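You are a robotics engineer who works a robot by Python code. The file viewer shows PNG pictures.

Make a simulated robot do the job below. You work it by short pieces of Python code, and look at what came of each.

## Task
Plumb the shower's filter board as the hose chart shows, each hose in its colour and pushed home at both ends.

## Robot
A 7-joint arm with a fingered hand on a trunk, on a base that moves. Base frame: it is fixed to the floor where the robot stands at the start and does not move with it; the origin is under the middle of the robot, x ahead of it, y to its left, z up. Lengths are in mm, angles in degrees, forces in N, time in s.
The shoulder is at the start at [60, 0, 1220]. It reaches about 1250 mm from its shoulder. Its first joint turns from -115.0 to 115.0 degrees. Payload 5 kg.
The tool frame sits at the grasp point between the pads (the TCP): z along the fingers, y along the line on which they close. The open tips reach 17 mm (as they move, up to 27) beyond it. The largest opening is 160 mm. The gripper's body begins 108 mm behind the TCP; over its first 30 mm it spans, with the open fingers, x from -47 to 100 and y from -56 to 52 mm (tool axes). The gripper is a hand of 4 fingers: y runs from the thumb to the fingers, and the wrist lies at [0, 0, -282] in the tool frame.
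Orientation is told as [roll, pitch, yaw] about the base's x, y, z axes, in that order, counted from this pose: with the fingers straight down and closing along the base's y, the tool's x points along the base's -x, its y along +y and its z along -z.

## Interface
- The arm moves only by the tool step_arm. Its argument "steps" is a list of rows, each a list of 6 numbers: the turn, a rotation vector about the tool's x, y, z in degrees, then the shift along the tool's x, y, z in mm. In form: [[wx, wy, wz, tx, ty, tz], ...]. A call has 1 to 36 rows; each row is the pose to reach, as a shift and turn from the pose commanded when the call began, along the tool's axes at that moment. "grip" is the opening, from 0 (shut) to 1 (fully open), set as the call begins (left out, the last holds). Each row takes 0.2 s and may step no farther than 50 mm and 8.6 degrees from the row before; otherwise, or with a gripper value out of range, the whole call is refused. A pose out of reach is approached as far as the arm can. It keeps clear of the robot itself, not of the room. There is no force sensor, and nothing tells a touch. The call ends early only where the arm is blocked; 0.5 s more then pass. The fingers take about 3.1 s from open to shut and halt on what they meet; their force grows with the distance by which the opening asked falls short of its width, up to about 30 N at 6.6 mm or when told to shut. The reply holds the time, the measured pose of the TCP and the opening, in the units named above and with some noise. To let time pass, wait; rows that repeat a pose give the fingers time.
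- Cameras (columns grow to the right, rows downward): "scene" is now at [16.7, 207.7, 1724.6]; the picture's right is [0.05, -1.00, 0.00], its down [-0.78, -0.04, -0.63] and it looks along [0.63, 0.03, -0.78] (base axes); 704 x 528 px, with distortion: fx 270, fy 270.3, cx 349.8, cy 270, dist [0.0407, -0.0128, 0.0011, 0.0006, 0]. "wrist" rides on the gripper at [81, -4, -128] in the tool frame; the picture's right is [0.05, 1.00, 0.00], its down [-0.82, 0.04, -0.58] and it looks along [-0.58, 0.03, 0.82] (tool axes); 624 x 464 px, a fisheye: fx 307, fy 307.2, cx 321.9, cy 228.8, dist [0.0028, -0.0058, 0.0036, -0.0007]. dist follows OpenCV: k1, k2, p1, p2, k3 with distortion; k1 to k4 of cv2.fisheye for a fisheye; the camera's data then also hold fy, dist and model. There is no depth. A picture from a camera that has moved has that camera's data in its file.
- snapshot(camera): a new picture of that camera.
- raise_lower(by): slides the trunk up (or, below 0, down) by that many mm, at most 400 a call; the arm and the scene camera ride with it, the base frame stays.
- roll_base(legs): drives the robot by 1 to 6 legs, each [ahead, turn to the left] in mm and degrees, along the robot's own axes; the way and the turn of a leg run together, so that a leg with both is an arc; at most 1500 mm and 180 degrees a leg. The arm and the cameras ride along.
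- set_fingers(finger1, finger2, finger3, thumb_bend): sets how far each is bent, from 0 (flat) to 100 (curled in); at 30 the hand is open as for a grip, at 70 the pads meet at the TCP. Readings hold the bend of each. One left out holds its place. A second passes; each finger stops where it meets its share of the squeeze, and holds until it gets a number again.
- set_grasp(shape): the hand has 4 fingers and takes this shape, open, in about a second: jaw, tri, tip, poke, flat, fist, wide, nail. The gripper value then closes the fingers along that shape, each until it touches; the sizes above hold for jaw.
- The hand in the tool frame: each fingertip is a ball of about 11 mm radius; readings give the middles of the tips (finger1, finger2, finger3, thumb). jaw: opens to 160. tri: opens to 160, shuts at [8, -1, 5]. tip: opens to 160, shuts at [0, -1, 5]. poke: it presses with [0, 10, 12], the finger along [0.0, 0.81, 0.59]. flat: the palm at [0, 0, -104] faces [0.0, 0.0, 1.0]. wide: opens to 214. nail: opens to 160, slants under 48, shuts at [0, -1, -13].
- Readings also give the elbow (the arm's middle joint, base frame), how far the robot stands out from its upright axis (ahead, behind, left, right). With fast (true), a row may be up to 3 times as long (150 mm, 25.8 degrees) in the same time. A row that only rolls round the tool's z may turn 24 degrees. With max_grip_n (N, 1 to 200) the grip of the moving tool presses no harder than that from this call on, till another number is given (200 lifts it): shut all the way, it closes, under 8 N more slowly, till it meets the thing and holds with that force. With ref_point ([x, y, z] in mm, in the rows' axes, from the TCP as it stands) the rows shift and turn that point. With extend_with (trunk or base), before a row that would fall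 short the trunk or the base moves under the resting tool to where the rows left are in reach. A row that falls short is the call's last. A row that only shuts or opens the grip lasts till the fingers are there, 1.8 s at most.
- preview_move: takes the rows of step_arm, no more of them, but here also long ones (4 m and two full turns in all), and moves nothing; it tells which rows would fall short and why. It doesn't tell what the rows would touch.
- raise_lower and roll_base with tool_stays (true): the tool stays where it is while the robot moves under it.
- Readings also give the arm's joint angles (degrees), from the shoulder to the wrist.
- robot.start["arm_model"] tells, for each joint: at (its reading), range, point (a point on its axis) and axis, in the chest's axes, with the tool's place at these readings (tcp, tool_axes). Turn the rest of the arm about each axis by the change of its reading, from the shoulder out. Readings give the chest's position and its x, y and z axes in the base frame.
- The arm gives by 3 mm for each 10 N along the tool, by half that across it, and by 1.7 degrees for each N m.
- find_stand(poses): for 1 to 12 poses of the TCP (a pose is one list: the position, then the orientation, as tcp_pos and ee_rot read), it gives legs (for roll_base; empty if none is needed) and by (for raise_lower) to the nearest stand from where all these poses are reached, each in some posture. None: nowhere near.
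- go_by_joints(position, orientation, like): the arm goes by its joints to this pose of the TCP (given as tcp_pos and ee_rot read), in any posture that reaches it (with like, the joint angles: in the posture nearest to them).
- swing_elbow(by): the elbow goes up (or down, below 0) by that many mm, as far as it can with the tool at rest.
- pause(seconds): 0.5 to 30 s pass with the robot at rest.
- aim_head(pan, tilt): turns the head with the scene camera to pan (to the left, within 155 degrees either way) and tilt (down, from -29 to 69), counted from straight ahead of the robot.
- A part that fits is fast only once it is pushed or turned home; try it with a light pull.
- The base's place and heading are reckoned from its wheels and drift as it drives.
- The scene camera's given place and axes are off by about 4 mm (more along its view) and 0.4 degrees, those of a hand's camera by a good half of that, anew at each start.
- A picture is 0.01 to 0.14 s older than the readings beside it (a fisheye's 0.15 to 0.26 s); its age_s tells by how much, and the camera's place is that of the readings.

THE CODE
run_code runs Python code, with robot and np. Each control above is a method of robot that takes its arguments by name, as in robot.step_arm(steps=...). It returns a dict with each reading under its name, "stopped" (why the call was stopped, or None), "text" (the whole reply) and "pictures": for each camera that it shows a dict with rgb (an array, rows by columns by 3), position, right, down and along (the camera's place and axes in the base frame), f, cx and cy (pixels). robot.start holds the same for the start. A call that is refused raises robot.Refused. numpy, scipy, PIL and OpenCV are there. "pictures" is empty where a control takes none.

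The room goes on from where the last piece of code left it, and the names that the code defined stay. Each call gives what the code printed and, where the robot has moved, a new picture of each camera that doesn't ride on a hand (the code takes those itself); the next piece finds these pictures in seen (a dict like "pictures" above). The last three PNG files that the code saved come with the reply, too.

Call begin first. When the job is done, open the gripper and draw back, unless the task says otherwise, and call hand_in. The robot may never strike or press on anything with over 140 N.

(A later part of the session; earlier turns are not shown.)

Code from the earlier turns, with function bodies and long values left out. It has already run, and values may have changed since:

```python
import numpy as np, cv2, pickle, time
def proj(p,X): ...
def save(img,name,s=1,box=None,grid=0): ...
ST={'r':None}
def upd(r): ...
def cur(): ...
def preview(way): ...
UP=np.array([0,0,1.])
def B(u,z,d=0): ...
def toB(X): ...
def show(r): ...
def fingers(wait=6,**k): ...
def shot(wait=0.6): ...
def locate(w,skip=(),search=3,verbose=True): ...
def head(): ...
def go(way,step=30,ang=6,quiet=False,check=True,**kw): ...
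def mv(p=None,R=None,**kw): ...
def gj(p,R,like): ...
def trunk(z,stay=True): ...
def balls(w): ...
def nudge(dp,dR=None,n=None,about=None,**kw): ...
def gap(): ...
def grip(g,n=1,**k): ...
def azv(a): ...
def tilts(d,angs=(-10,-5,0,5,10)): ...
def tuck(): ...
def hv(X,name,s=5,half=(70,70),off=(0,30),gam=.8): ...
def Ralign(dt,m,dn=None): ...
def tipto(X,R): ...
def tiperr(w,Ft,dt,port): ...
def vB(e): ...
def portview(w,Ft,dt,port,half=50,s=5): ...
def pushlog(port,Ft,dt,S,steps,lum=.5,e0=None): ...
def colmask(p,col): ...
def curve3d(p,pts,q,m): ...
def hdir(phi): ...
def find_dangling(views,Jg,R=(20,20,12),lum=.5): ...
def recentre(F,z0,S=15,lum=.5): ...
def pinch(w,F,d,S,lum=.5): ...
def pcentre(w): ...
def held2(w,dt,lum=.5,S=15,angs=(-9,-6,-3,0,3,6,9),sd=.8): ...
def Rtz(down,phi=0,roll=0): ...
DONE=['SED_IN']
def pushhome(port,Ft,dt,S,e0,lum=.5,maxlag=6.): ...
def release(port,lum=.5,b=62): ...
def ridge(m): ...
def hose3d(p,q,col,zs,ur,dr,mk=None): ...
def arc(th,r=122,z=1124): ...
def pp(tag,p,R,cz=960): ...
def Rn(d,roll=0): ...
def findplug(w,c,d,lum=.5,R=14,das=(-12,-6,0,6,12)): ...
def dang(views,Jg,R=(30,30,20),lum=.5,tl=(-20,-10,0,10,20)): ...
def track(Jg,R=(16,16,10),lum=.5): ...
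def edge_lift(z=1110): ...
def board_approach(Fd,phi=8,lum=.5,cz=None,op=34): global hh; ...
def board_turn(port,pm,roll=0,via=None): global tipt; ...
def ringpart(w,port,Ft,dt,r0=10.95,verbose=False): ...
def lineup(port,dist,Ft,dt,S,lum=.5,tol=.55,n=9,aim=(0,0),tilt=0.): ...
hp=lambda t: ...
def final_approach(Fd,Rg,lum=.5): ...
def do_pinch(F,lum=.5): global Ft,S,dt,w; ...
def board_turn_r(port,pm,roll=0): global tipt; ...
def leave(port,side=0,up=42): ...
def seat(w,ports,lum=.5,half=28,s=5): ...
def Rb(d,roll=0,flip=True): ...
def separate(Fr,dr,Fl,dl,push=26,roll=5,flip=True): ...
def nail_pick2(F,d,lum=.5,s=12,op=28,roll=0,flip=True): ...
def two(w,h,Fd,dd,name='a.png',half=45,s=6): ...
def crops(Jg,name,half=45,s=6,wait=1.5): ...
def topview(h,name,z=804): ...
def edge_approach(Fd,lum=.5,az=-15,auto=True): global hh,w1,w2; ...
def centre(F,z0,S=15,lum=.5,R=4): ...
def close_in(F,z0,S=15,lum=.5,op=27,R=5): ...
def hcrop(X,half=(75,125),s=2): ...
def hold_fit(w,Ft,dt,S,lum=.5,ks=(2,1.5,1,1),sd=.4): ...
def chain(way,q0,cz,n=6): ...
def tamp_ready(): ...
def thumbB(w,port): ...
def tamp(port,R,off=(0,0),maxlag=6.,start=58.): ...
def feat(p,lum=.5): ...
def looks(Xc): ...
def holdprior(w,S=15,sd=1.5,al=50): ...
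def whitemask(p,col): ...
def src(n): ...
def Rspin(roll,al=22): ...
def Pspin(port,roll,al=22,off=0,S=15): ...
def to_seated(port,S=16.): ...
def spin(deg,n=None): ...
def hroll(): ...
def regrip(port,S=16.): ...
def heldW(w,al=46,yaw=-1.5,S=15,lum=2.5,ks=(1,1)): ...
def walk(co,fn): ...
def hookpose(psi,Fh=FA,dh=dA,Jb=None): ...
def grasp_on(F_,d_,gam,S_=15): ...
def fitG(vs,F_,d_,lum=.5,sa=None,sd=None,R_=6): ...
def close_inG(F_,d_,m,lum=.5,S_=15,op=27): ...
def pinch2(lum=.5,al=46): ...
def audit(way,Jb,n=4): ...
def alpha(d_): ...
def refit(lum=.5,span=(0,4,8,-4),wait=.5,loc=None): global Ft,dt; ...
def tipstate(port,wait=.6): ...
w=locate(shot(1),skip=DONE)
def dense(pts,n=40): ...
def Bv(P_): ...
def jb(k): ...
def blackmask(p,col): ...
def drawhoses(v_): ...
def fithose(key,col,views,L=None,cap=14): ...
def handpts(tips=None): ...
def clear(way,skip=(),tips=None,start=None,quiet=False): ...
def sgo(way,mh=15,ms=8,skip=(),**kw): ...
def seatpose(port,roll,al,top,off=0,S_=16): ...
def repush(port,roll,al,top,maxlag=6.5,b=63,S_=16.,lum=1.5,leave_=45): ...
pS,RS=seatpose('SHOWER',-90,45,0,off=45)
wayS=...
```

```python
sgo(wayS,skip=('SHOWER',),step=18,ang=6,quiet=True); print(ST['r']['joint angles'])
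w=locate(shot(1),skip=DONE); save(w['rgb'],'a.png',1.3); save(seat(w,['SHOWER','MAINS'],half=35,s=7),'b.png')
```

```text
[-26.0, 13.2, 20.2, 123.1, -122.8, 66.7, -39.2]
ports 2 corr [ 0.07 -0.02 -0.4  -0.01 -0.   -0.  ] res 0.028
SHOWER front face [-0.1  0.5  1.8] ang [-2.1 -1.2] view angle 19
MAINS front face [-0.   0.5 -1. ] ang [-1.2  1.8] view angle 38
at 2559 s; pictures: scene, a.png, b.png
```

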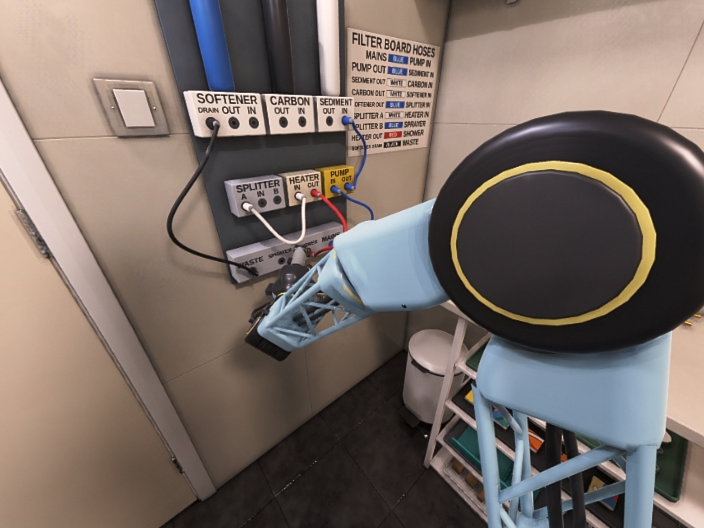

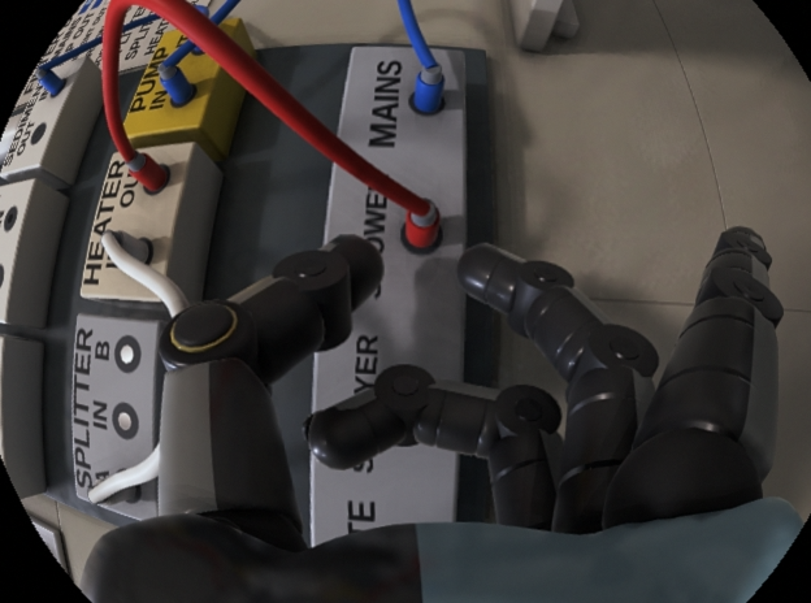

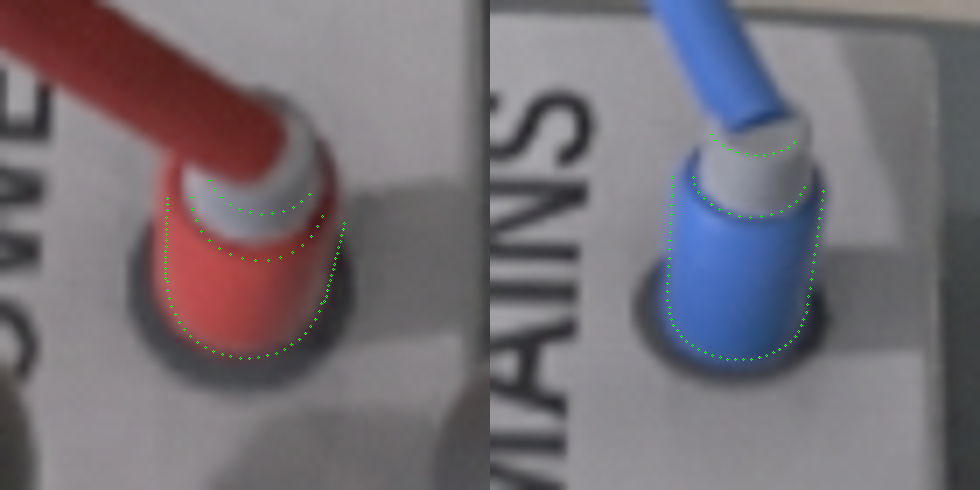

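```python
im=repush('SHOWER',-90,45,0,b=62,S_=16.5,maxlag=7.5); save(im,'a.png',1.3)
```

```text
err [ 8.71 -0.78 -8.25] 2
  err [-0.04  0.21 -1.23] 3
  err [-0.58  0.37 -0.43] 3
  gap 32.529678756483285
  cmd 2.2 moved 0.5 lag 1.7
  cmd 4.4 moved 0.9 lag 3.5
  cmd 6.6 moved 1.3 lag 5.3
  cmd 8.8 moved 3.4 lag 5.4
  cmd 11.0 moved 3.4 lag 7.6
  resting: moved 2.9
SHOWER front face [-0.1  0.2  0.1] ang [-1.4  1. ] view angle 24
at 2589 s; pictures: scene, a.png
```

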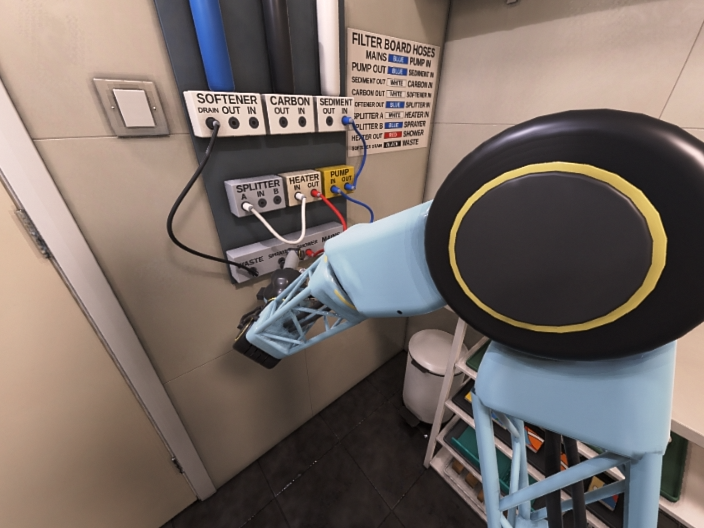

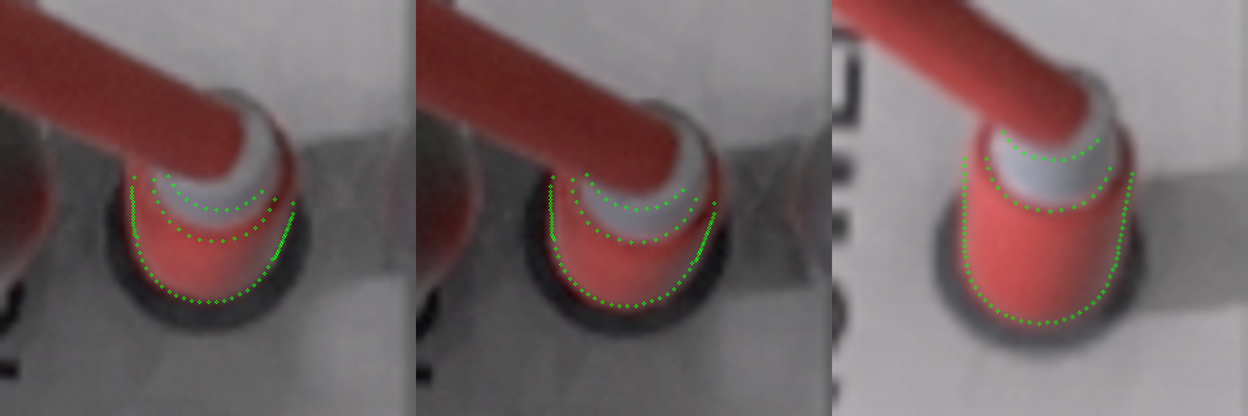

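```python
back=[(B(250,850,115),RS),(B(265,800,120),Rtz(35,-50,-45)),(B(260,780,130),Rtz(60,-40,0)),(B(235,800,150),Rtz(55,0,0)),(B(225,1000,160),Rtz(50,0,0)),(B(190,1090,120),Rtz(46,5,0))]
sgo(back,skip=('SHOWER',),step=18,ang=6)
w=locate(shot(1),skip=DONE); h=head(); fithose('black','black',[w,h]); fithose('white','white',[w,h])
for c_ in ((0,45,0),(15,45,0),(-20,45,0),(30,45,0)):
    print(c_,end=' '); clear([seatpose('SPL_A',*c_)],skip=('SPL_A',),start=seatpose('SPL_A',*c_,off=50))
save(drawhoses(w),'a.png',1.3)
```

```text
ports 4 corr [-0.92 -0.01 -0.49 -0.06 -0.03  0.01] res 0.038
black [[123.0, 1220.0, 32.0], [66.0, 1131.0, 29.0], [-12.0, 1049.0, 49.0], [62.0, 954.0, 37.0], [138.0, 880.0, 32.0]] len 456
white [[156.0, 1050.0, 32.0], [183.0, 1006.0, 50.0], [216.0, 966.0, 79.0], [263.0, 971.0, 65.0], [278.0, 1010.0, 46.0], [296.0, 1050.0, 32.0]] len 261
(0, 45, 0)   leg 0 (13, 'thumb', 'white', [184.0, 1057.0, 23.0]) (3, 'f2', 'mid', [129.0, 1049.0, 15.0])
(15, 45, 0)   leg 0 (8, 'f1', 'black', [31.0, 1075.0, 51.0]) (3, 'f2', 'mid', [130.0, 1056.0, 15.0])
(-20, 45, 0)   leg 0 (5, 'f1', 'black', [39.0, 1000.0, 51.0]) (3, 'f2', 'mid', [131.0, 1040.0, 15.0])
(30, 45, 0)   leg 0 (2, 'f1', 'black', [42.0, 1107.0, 51.0]) (3, 'f2', 'mid', [132.0, 1063.0, 15.0])
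at 2602 s; pictures: scene, a.png
```

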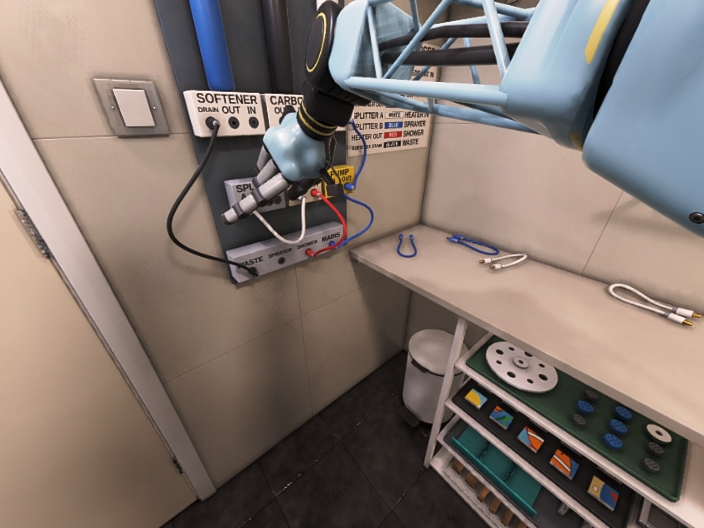

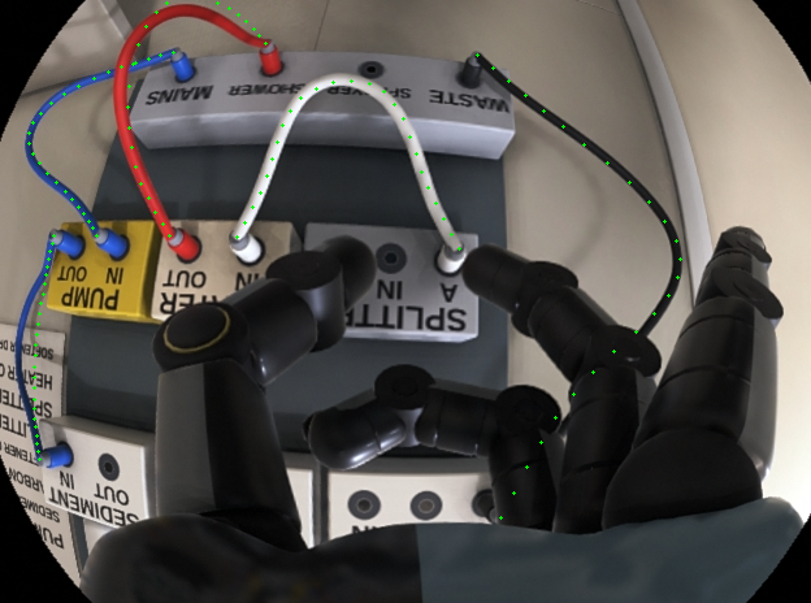

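```python
im=repush('SPL_A',0,45,0,b=62,S_=16.,maxlag=9); save(im,'a.png',1.3)
```

```text
err [-0.23 -9.17 -7.67] None
  err [-1.15  0.27  0.05] None
  err [-0.06 -0.12 -0.43] None
  gap 33.40868150645876
  cmd 2.2 moved 0.5 lag 1.7
  cmd 4.4 moved 1.0 lag 3.4
  cmd 6.6 moved 2.2 lag 4.4
  cmd 8.8 moved 2.6 lag 6.2
  cmd 11.0 moved 2.9 lag 8.1
  cmd 13.2 moved 3.7 lag 9.5
  resting: moved 2.3
SPL_A front face [-0.   0.2 -1.9] ang [-1.9  0.7] view angle 24
at 2636 s; pictures: scene, a.png
```

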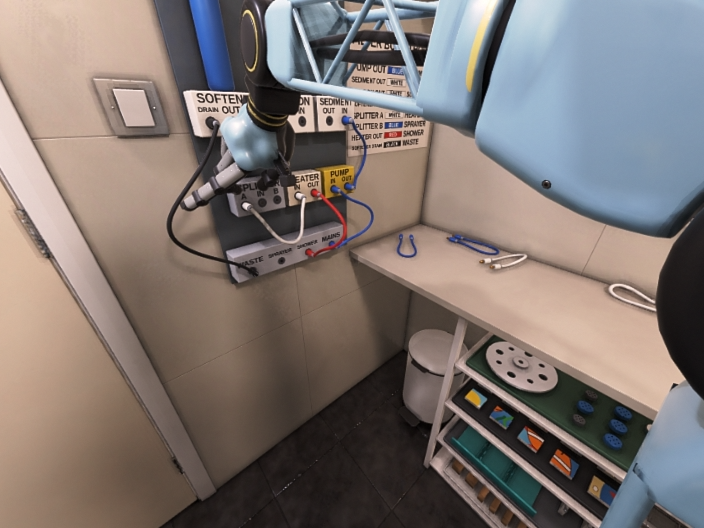

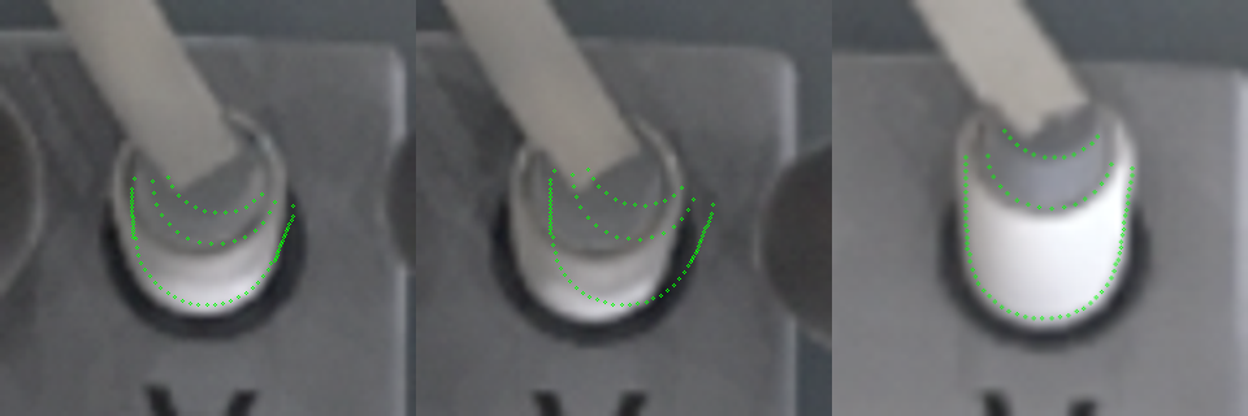

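```python
sgo([(B(175,1120,130),Rtz(46,5,0)),(B(300,1130,190),Rtz(50,0,0)),(B(480,1050,240),Rtz(58,-15,0))],step=22,ang=6,skip=('SPL_A',))
trunk(960,stay=False)
SWIVEL[0]=False; upd(robot.set_grasp(shape='nail')); grip(60/160,3,max_grip_n=200)
pp('b2',[800,480,960],Rb(azv(37),0,True)); pp('b2n',[800,480,960],Rb(azv(37),0,False)); pp('b3',[880,380,960],Rb(azv(90),0,False)); print(toB(cur()[0]))
```

```text
t 2645.3 pos [ 504.3  319.  1308.1] rot [  0.2 -32.2  70.2] open 144.1 q [   3.3   -0.9    1.7   85.3   15.2   67.  -118.9] elbow [ 123.4 -136.3 1461.9] chestz 959.3 stop None
b2
b2n
b3
[ 477.48 1308.5   242.13]
at 2649 s; pictures: scene
```

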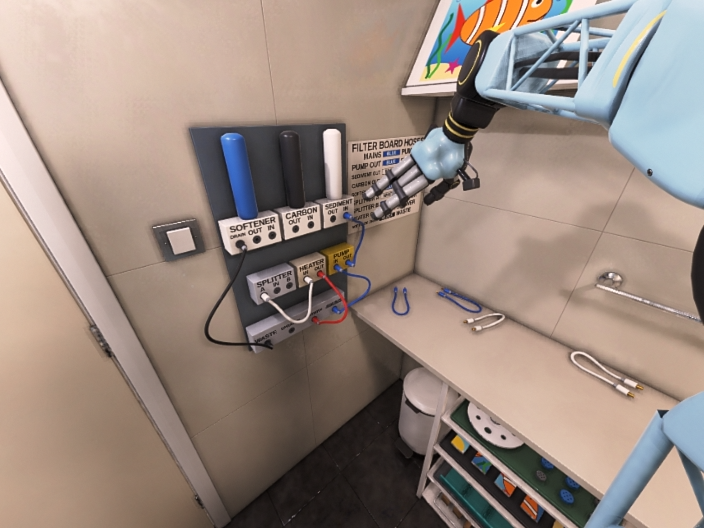

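```python
def bench(v_,name,x0=520,x1=1000,y0=-300,y1=620,s=1.5,z=804):
    xs=np.arange(x1,x0,-1/s); ys=np.arange(y1,y0,-1/s); Y,X=np.meshgrid(ys,xs)
    uv=proj(v_,np.dstack([X,Y,np.full_like(X,z)])).astype(np.float32)
    im=cv2.remap(v_['rgb'],uv[...,0],uv[...,1],cv2.INTER_CUBIC)
    for x in range(int(np.ceil(x0/50)*50),x1,50):
        cv2.putText(im,str(x),(0,int((x1-x)*s)+4),0,.4,(0,160,0))
        for y in range(int(np.ceil(y0/50)*50),y1,50): cv2.circle(im,(int((y1-y)*s),int((x1-x)*s)),1,(0,160,0),-1)
    for y in range(int(np.ceil(y0/50)*50),y1,50): cv2.putText(im,str(y),(int((y1-y)*s)-12,12),0,.4,(0,160,0))
    save(im,name)
mv(B(500,1050,250),None,quiet=True)
RV=Rb(azv(125),0,True)
gj(np.array([690,330,1000.]),RV,[5,38,0,75,0,65,15])
w=shot(1); bench(w,'a.png',y0=50,s=2); save(w['rgb'],'b.png',1.3)
```

```text
t 2656.3 pos [ 690.4  330.3 1000.1] rot [  0.    0.  -54.9] open 60.2 q [ 4.9 33.3 -1.1 71.1  0.6 75.6  4.2] elbow [ 338.3   40.8 1353.8] chestz 960.0 stop None
at 2657 s; pictures: scene, a.png, b.png
```

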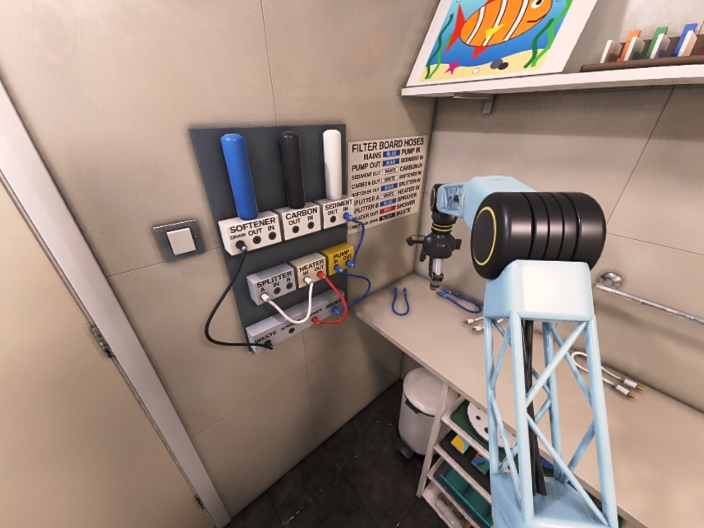

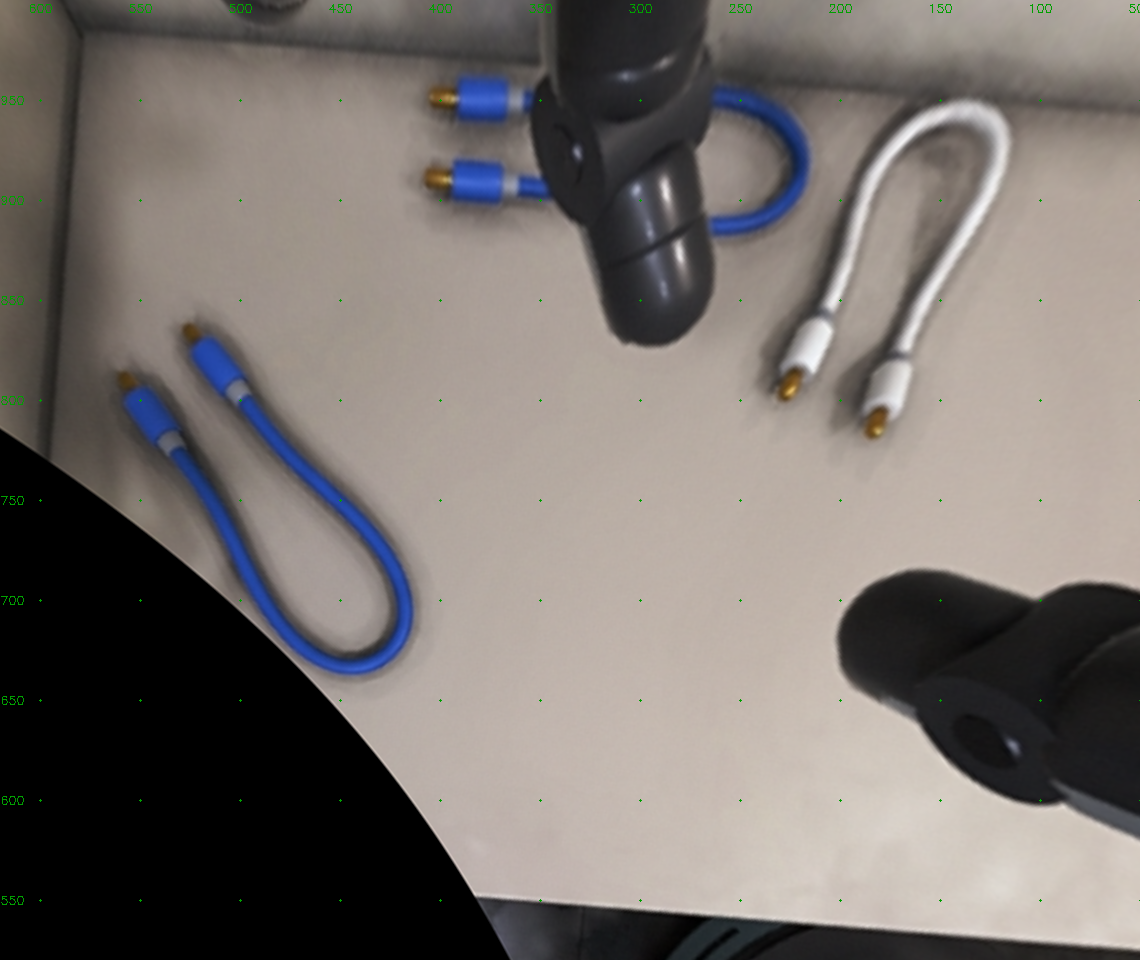

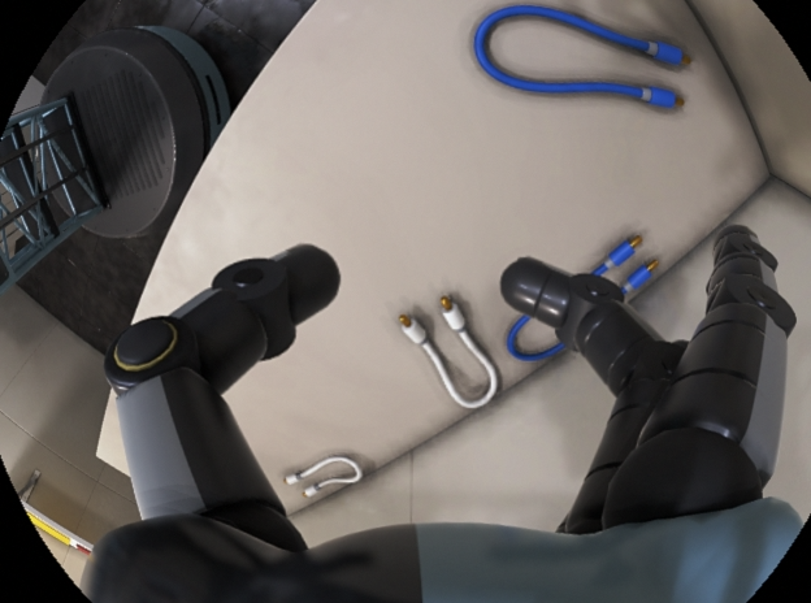

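```python
upd(robot.set_grasp(shape='tip')); grip(0,3,max_grip_n=10); upd(robot.pause(seconds=1.)); fingers(finger1=0,finger3=0); show(ST['r'])
def lowest(R_): 
    t_=np.array(ST['r']['fingertips']); return (t_@R_.T)[:,2]-11
RD=Rb(azv(125),2,True); print(lowest(RD))
def tipsdown(xy,R_,gapz=1.5,hover=40):
    c_=np.array(ST['r']['fingertips']); mid=(c_[1]+c_[3])/2; lo=lowest(R_)[[1,3]].min()
    p_=np.r_[np.array(xy,float)-(R_@mid)[:2],800+gapz-lo]
    go([(p_+UP*hover,R_)],step=20,quiet=True); w_=shot(); return p_,w_
pD,w=tipsdown((702,452),RD); bench(w,'a.png',y0=250,x0=600,x1=900,s=2); save(w['rgb'],'b.png',1.3); print(pD)
```

```text
fingers 130.6 [0.0, 71.0, 7.0, 70.0] [[30.6, 128.8, -18.7], [-0.5, 6.3, 5.5], [-30.5, 116.7, -8.3], [-0.1, -11.5, 4.7]]
[ 12.18 -16.28   1.37 -16.1 ]
[703.81 453.63 817.78]
at 2672 s; pictures: scene, a.png, b.png
```

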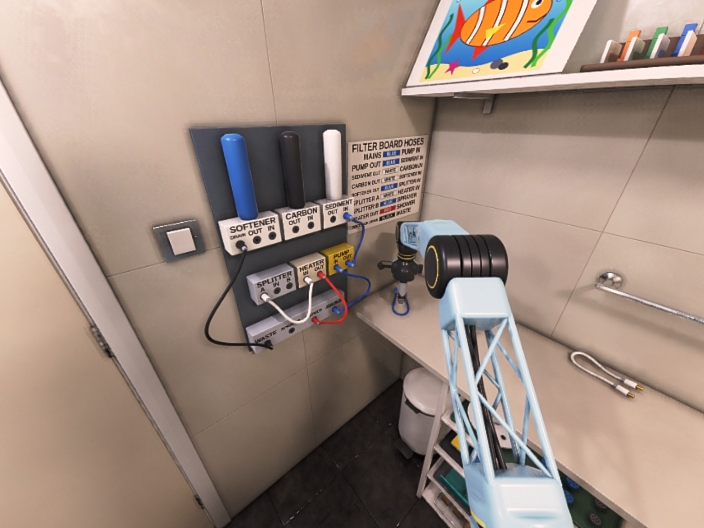

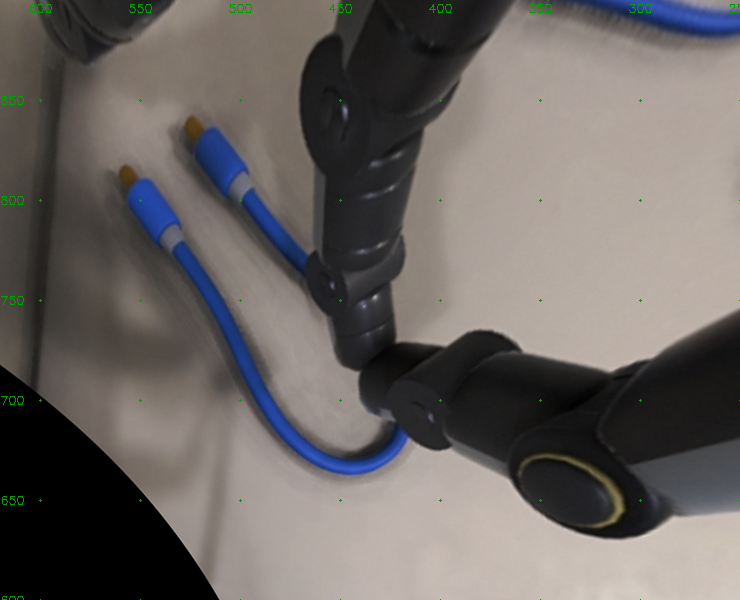

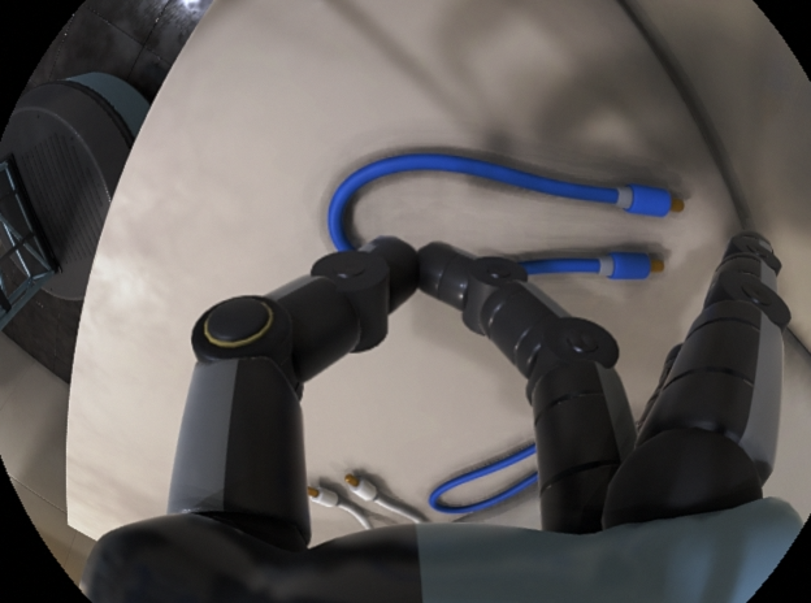

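```python
fingers(finger3=0); show(ST['r'])
go([(pD+UP*8,RD),(pD,RD)],step=8,quiet=True); w=shot(); print((w['tcp']+w['R']@w['tips'][3])[2]-811)
zz=pD[2]
go([(np.array([680,415,zz]),RD),(np.array([660,370,zz]),RD)],step=8,quiet=True); w=shot(); save(w['rgb'],'b.png',1.3)
```

```text
fingers 130.6 [0.0, 71.0, 0.0, 70.0] [[30.6, 128.8, -18.7], [-0.5, 6.3, 5.5], [-30.8, 126.0, -17.5], [-0.1, -11.5, 4.7]]
2.4715515135642363
at 2679 s; pictures: scene, b.png
```

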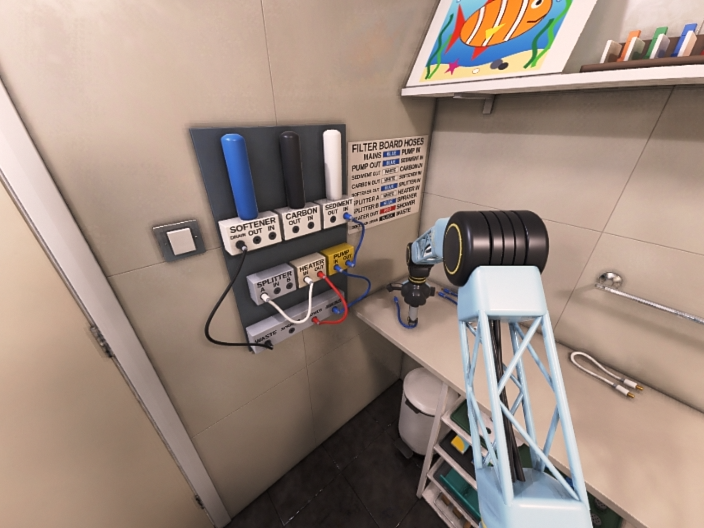

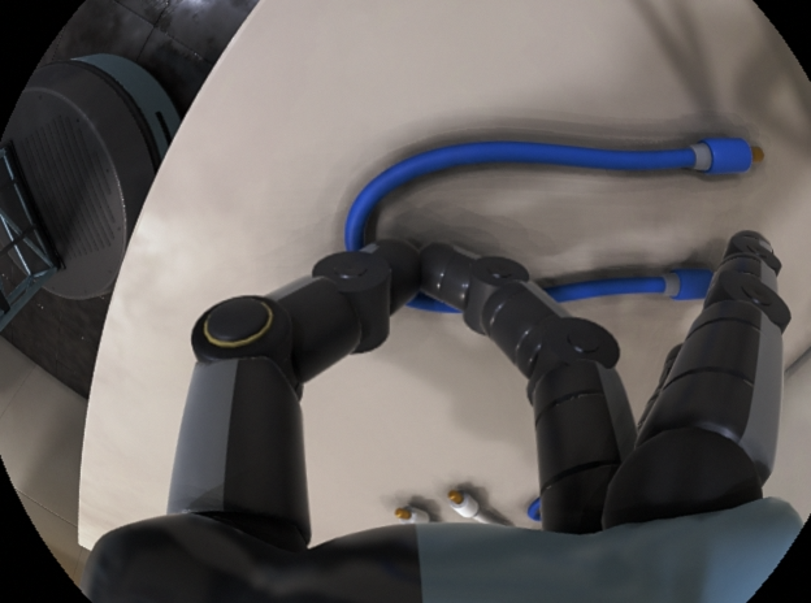

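```python
go([(np.array([645,300,zz]),RD),(np.array([638,240,zz]),RD)],step=10,quiet=True); nudge([0,5,0]); nudge(UP*40,n=4)
upd(robot.set_grasp(shape='nail')); grip(70/160,3,max_grip_n=200)
go([(np.array([690,330,910.]),Rb(azv(80),0,True))],step=20,quiet=True); w=shot(1); bench(w,'a.png',y0=150,y1=520,x0=550,x1=900,s=2); save(w['rgb'],'b.png',1.3)
```

```text
at 2691 s; pictures: scene, a.png, b.png
```

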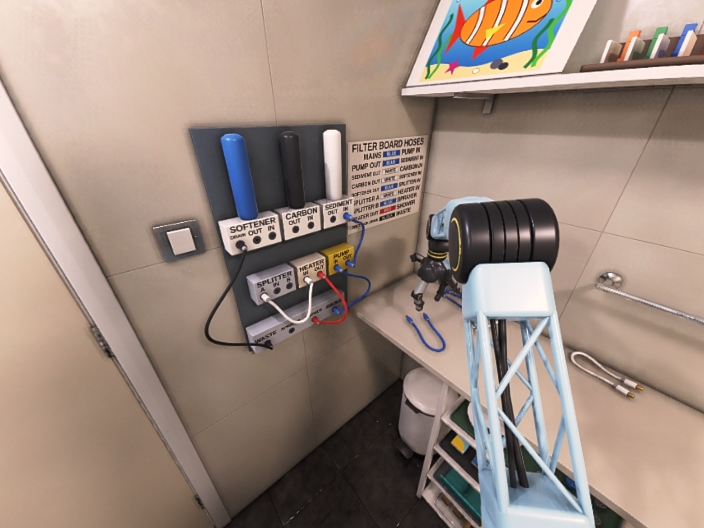

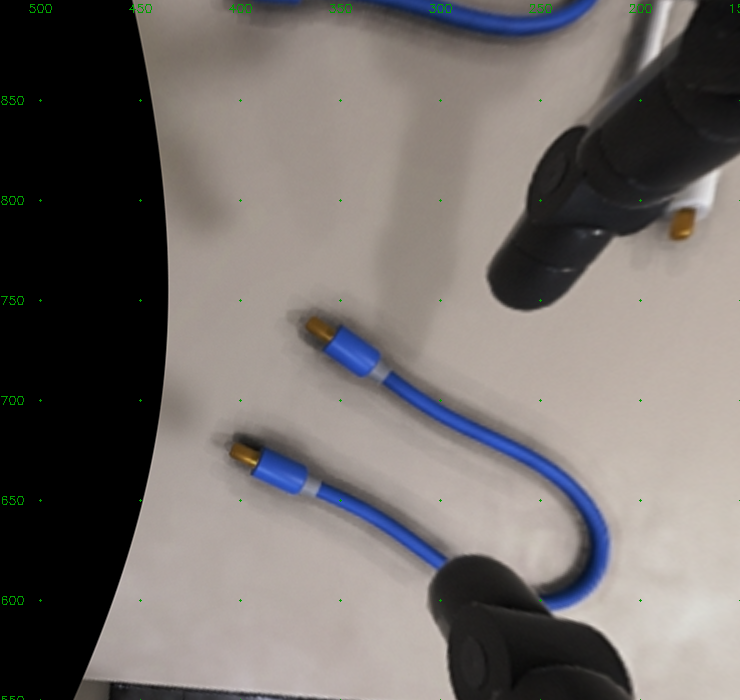

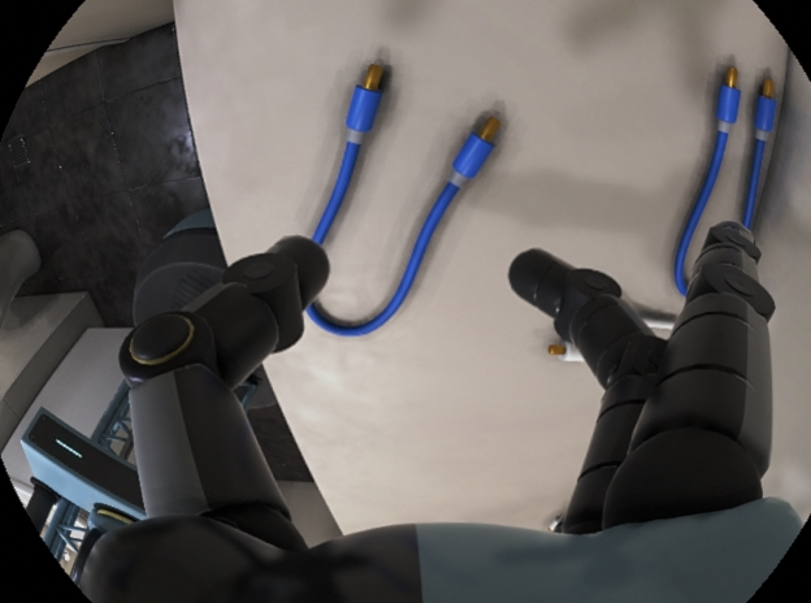

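```python
Fr,dr=findplug(w,np.array([725,345]),azv(54),.5); Fl,dl=findplug(w,np.array([664,380]),azv(66),.5)
print(np.linalg.norm(Fr-11*dr-Fl+11*dl))
go([(np.r_[(Fr-11*dr)[:2],870.],Rb(dr,0,True))],step=20,quiet=True); w=shot(1); Fr,dr=findplug(w,Fr-11.6*dr,dr,.5,R=6,das=(-3,0,3))
res=nail_pick2(Fr,dr,.5,flip=True); print(res)
p_,R_=cur(); go([(p_+[0,0,40],R_),(p_+[-20,0,150],R_)],step=12,quiet=True); w=shot(1); print(gap()); save(w['rgb'],'b.png',1.3)
```

```text
fit F [730.74 354.87 807.58] d [0.586, 0.81, 0.0] n 140 med px 0.191 {}
   score 7.7 az 54.1
fit F [670.18 391.4  807.62] d [0.433, 0.902, 0.004] n 140 med px 0.239 {}
   score 7.8 az 64.4
68.75900041873689
fit F [731.24 353.53 807.41] d [0.589, 0.808, 0.018] n 138 med px 0.205 {}
   score 7.0 az 53.9
fit F [731.93 354.1  807.88] d [0.587, 0.809, -0.002] n 138 med px 0.232 {}
 pinch [725.3  345.82 793.72] f2 [746.13 330.77 810.32] th [703.21 361.86 813.33] f1 813.5 [1.0, 68.0, 1.0, 53.0]
nail 7.9 [27.0, 74.0, 26.0, 58.0] [[30.1, 95.0, 3.5], [0.7, 12.9, -12.2], [-30.2, 94.3, 3.6], [0.2, -18.9, -14.0]]
fit F [ 12.51  -2.31 -11.04] d [0.999, -0.006, -0.046] n 103 med px 0.189 {}
(array([ 12.51,  -2.31, -11.04]), array([ 1.  , -0.01, -0.05]))
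31.854826949773244
at 2713 s; pictures: scene, a.png, b.png
```

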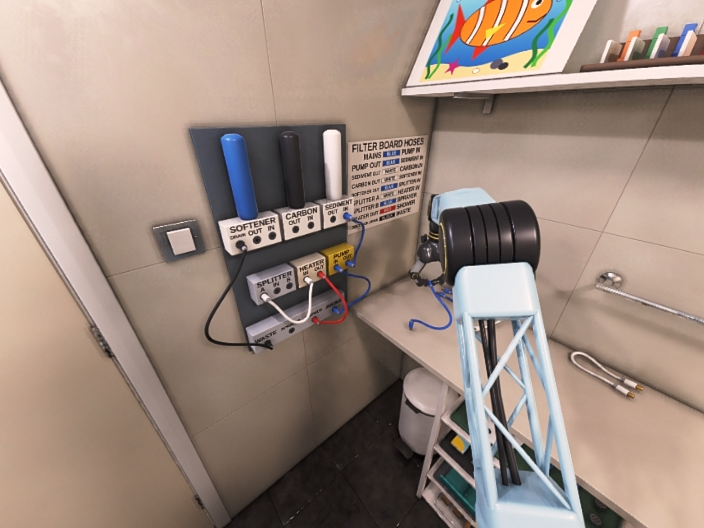

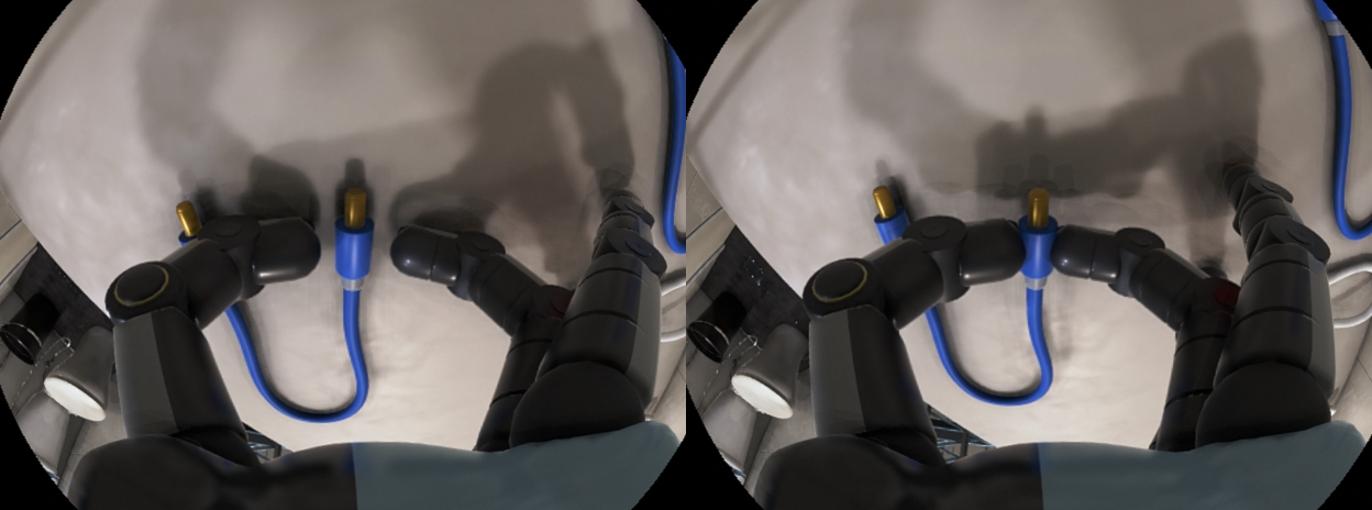

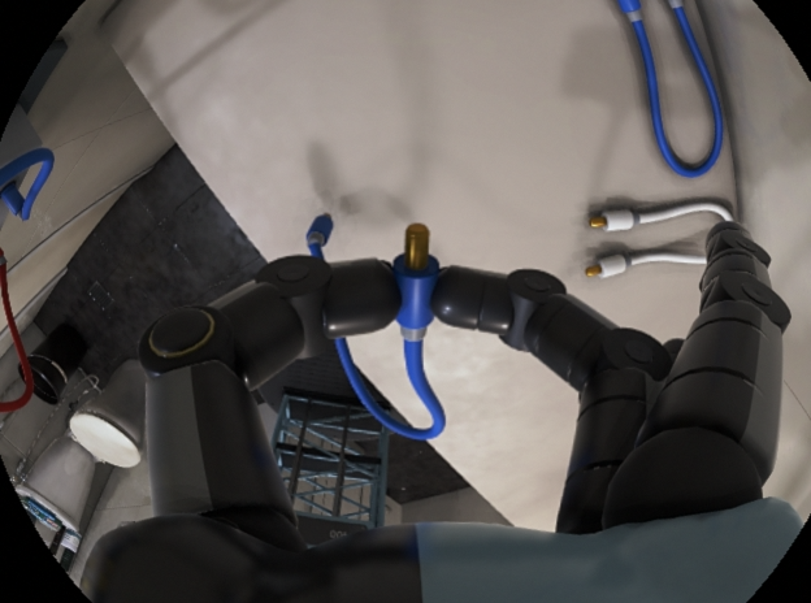

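```python
SWIVEL[0]=True; RL=Rb(azv(125),0,True)
go([(np.array([640,345,990.]),Rb(azv(90),0,True)),(B(530,990,203),RL)],step=15,ang=5); go([(B(528,930,203),RL)],step=12,quiet=True); print(gap())
w,h=crops(B(495,815,275),'a.png',half=50,s=5); save(w['rgb'],'b.png',1.3)
Fd,dd=dang([w,h],B(495,815,275),R=(24,24,24),lum=.5,tl=(-10,0,10)); two(w,h,Fd,dd,'c.png')
```

```text
t 2716.6 pos [558.6 353.2 990.1] rot [ -0.1   0.1 -54.6] open 129.0 q [-4.3 24.2 -2.  87.   1.  68.9 12.1] elbow [ 256.7   22.2 1399.4] chestz 960.0 stop None
31.854826949773244
fit F [527.03 275.15 786.61] d [0.005, 0.008, -1.0] n 194 med px 0.304 {}
score 7.49 F [503.44 786.61 284.05] joint [503.31 818.61 284.31] d [ 0.   -0.01 -1.  ]
at 2720 s; pictures: scene, a.png, b.png, c.png
```

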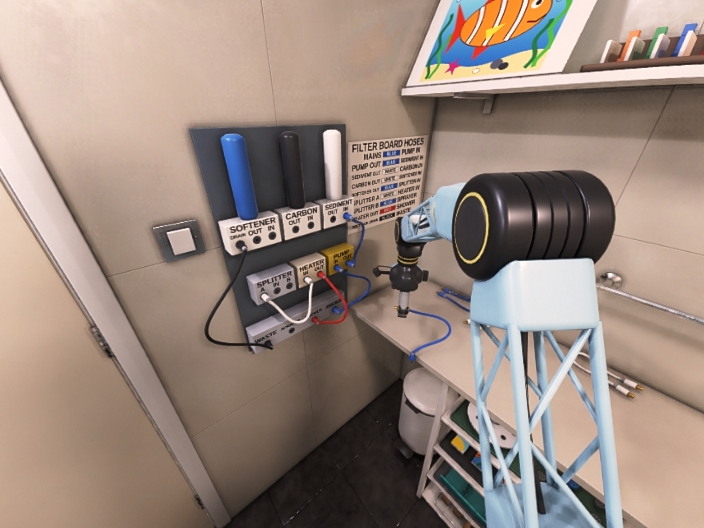

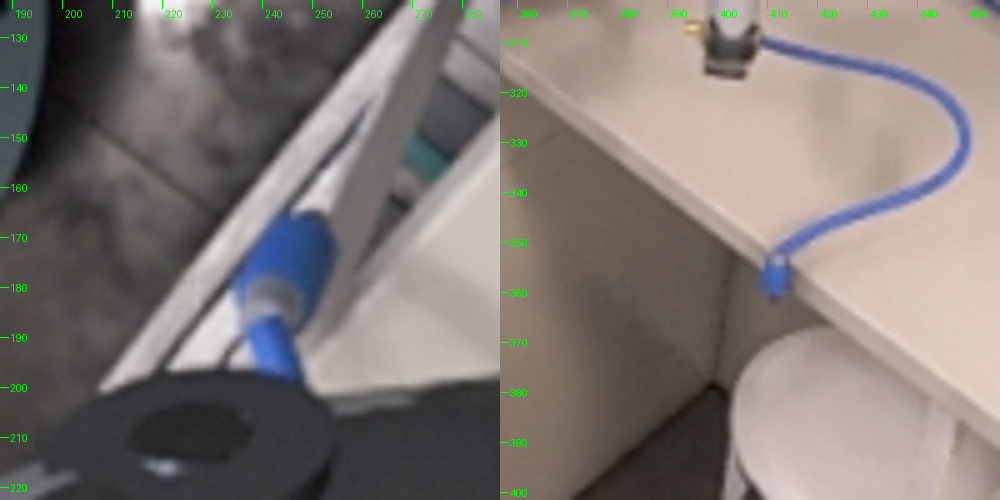

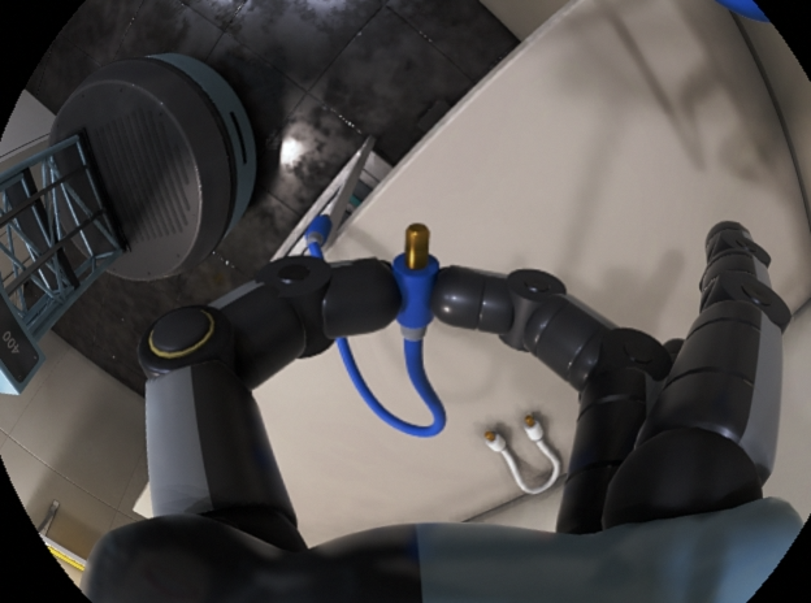

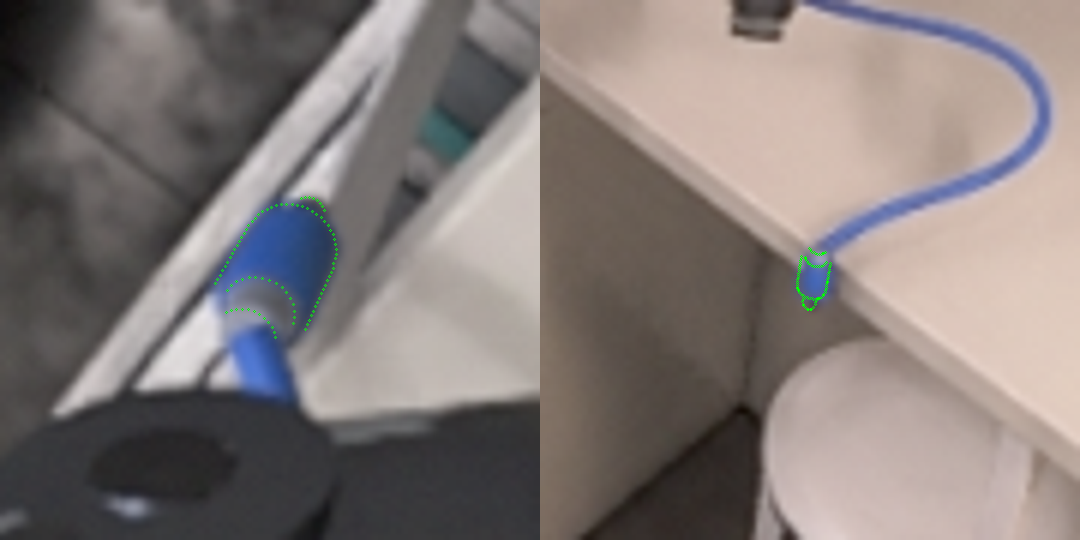

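```python
go([(B(526,905,203),RL),(B(530,855,203),RL)],step=8,quiet=True)
w,h,Fd,dd=track(B(492,802,275),R=(16,16,8))
RL=Rb(azv(125),3,True); go([(B(535,820,203),RL)],step=8,quiet=True)
w,h,Fd,dd=track(Fd+UP*32,R=(12,12,8)); two(w,h,Fd,dd); save(w['rgb'],'b.png',1.2)
```

```text
fit F [516.28 281.55 765.11] d [0.019, 0.026, -0.999] n 194 med px 0.303 {}
score 7.04 F [492.21 765.11 278.52] joint [491.67 797.09 279.41] d [ 0.02 -0.03 -1.  ]
fit F [511.11 279.47 776.66] d [0.155, 0.139, -0.978] n 196 med px 0.183 {}
score 5.87 F [487.22 776.66 281.01] joint [482.63 807.96 285.84] d [ 0.14 -0.15 -0.98]
at 2727 s; pictures: scene, a.png, b.png
```

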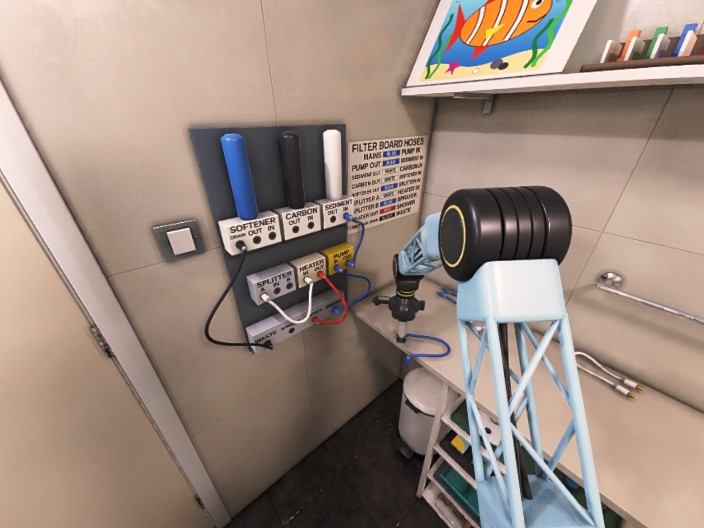

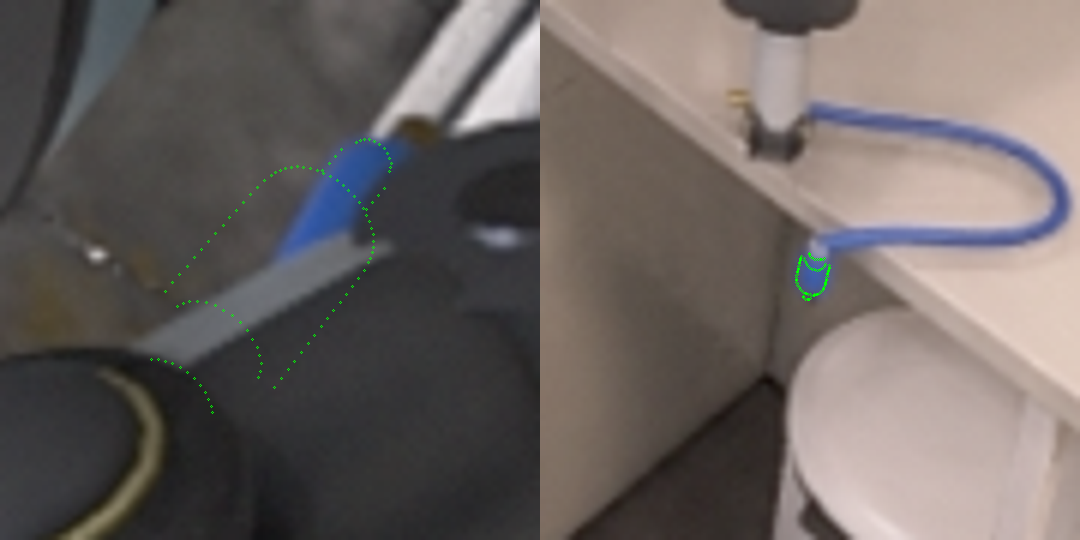

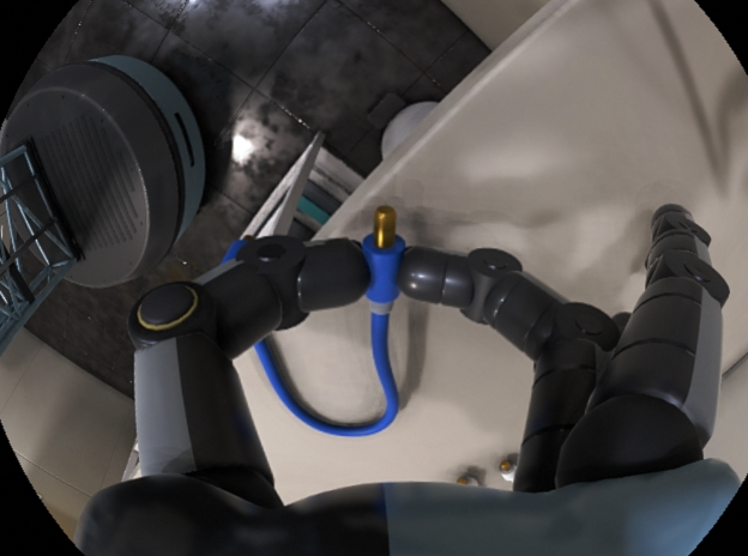

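```python
go([(B(538,810,203),RL),(B(539,802.5,203),RL)],step=5,quiet=True)
grip(22/160,3,max_grip_n=200); upd(robot.pause(seconds=1.)); nudge(UP*25,n=4); go([(B(520,890,230),RL)],step=15,quiet=True)
w,h,Fd,dd=track(B(493,802,276),R=(14,14,6)); two(w,h,Fd,dd); save(w['rgb'],'b.png',1.2)
```

```text
fit F [516.51 284.07 769.82] d [-0.018, -0.005, -1.0] n 192 med px 0.301 {}
score 7.38 F [492.24 769.82 275.99] joint [492.79 801.81 275.8 ] d [-0.02  0.01 -1.  ]
at 2734 s; pictures: scene, a.png, b.png
```

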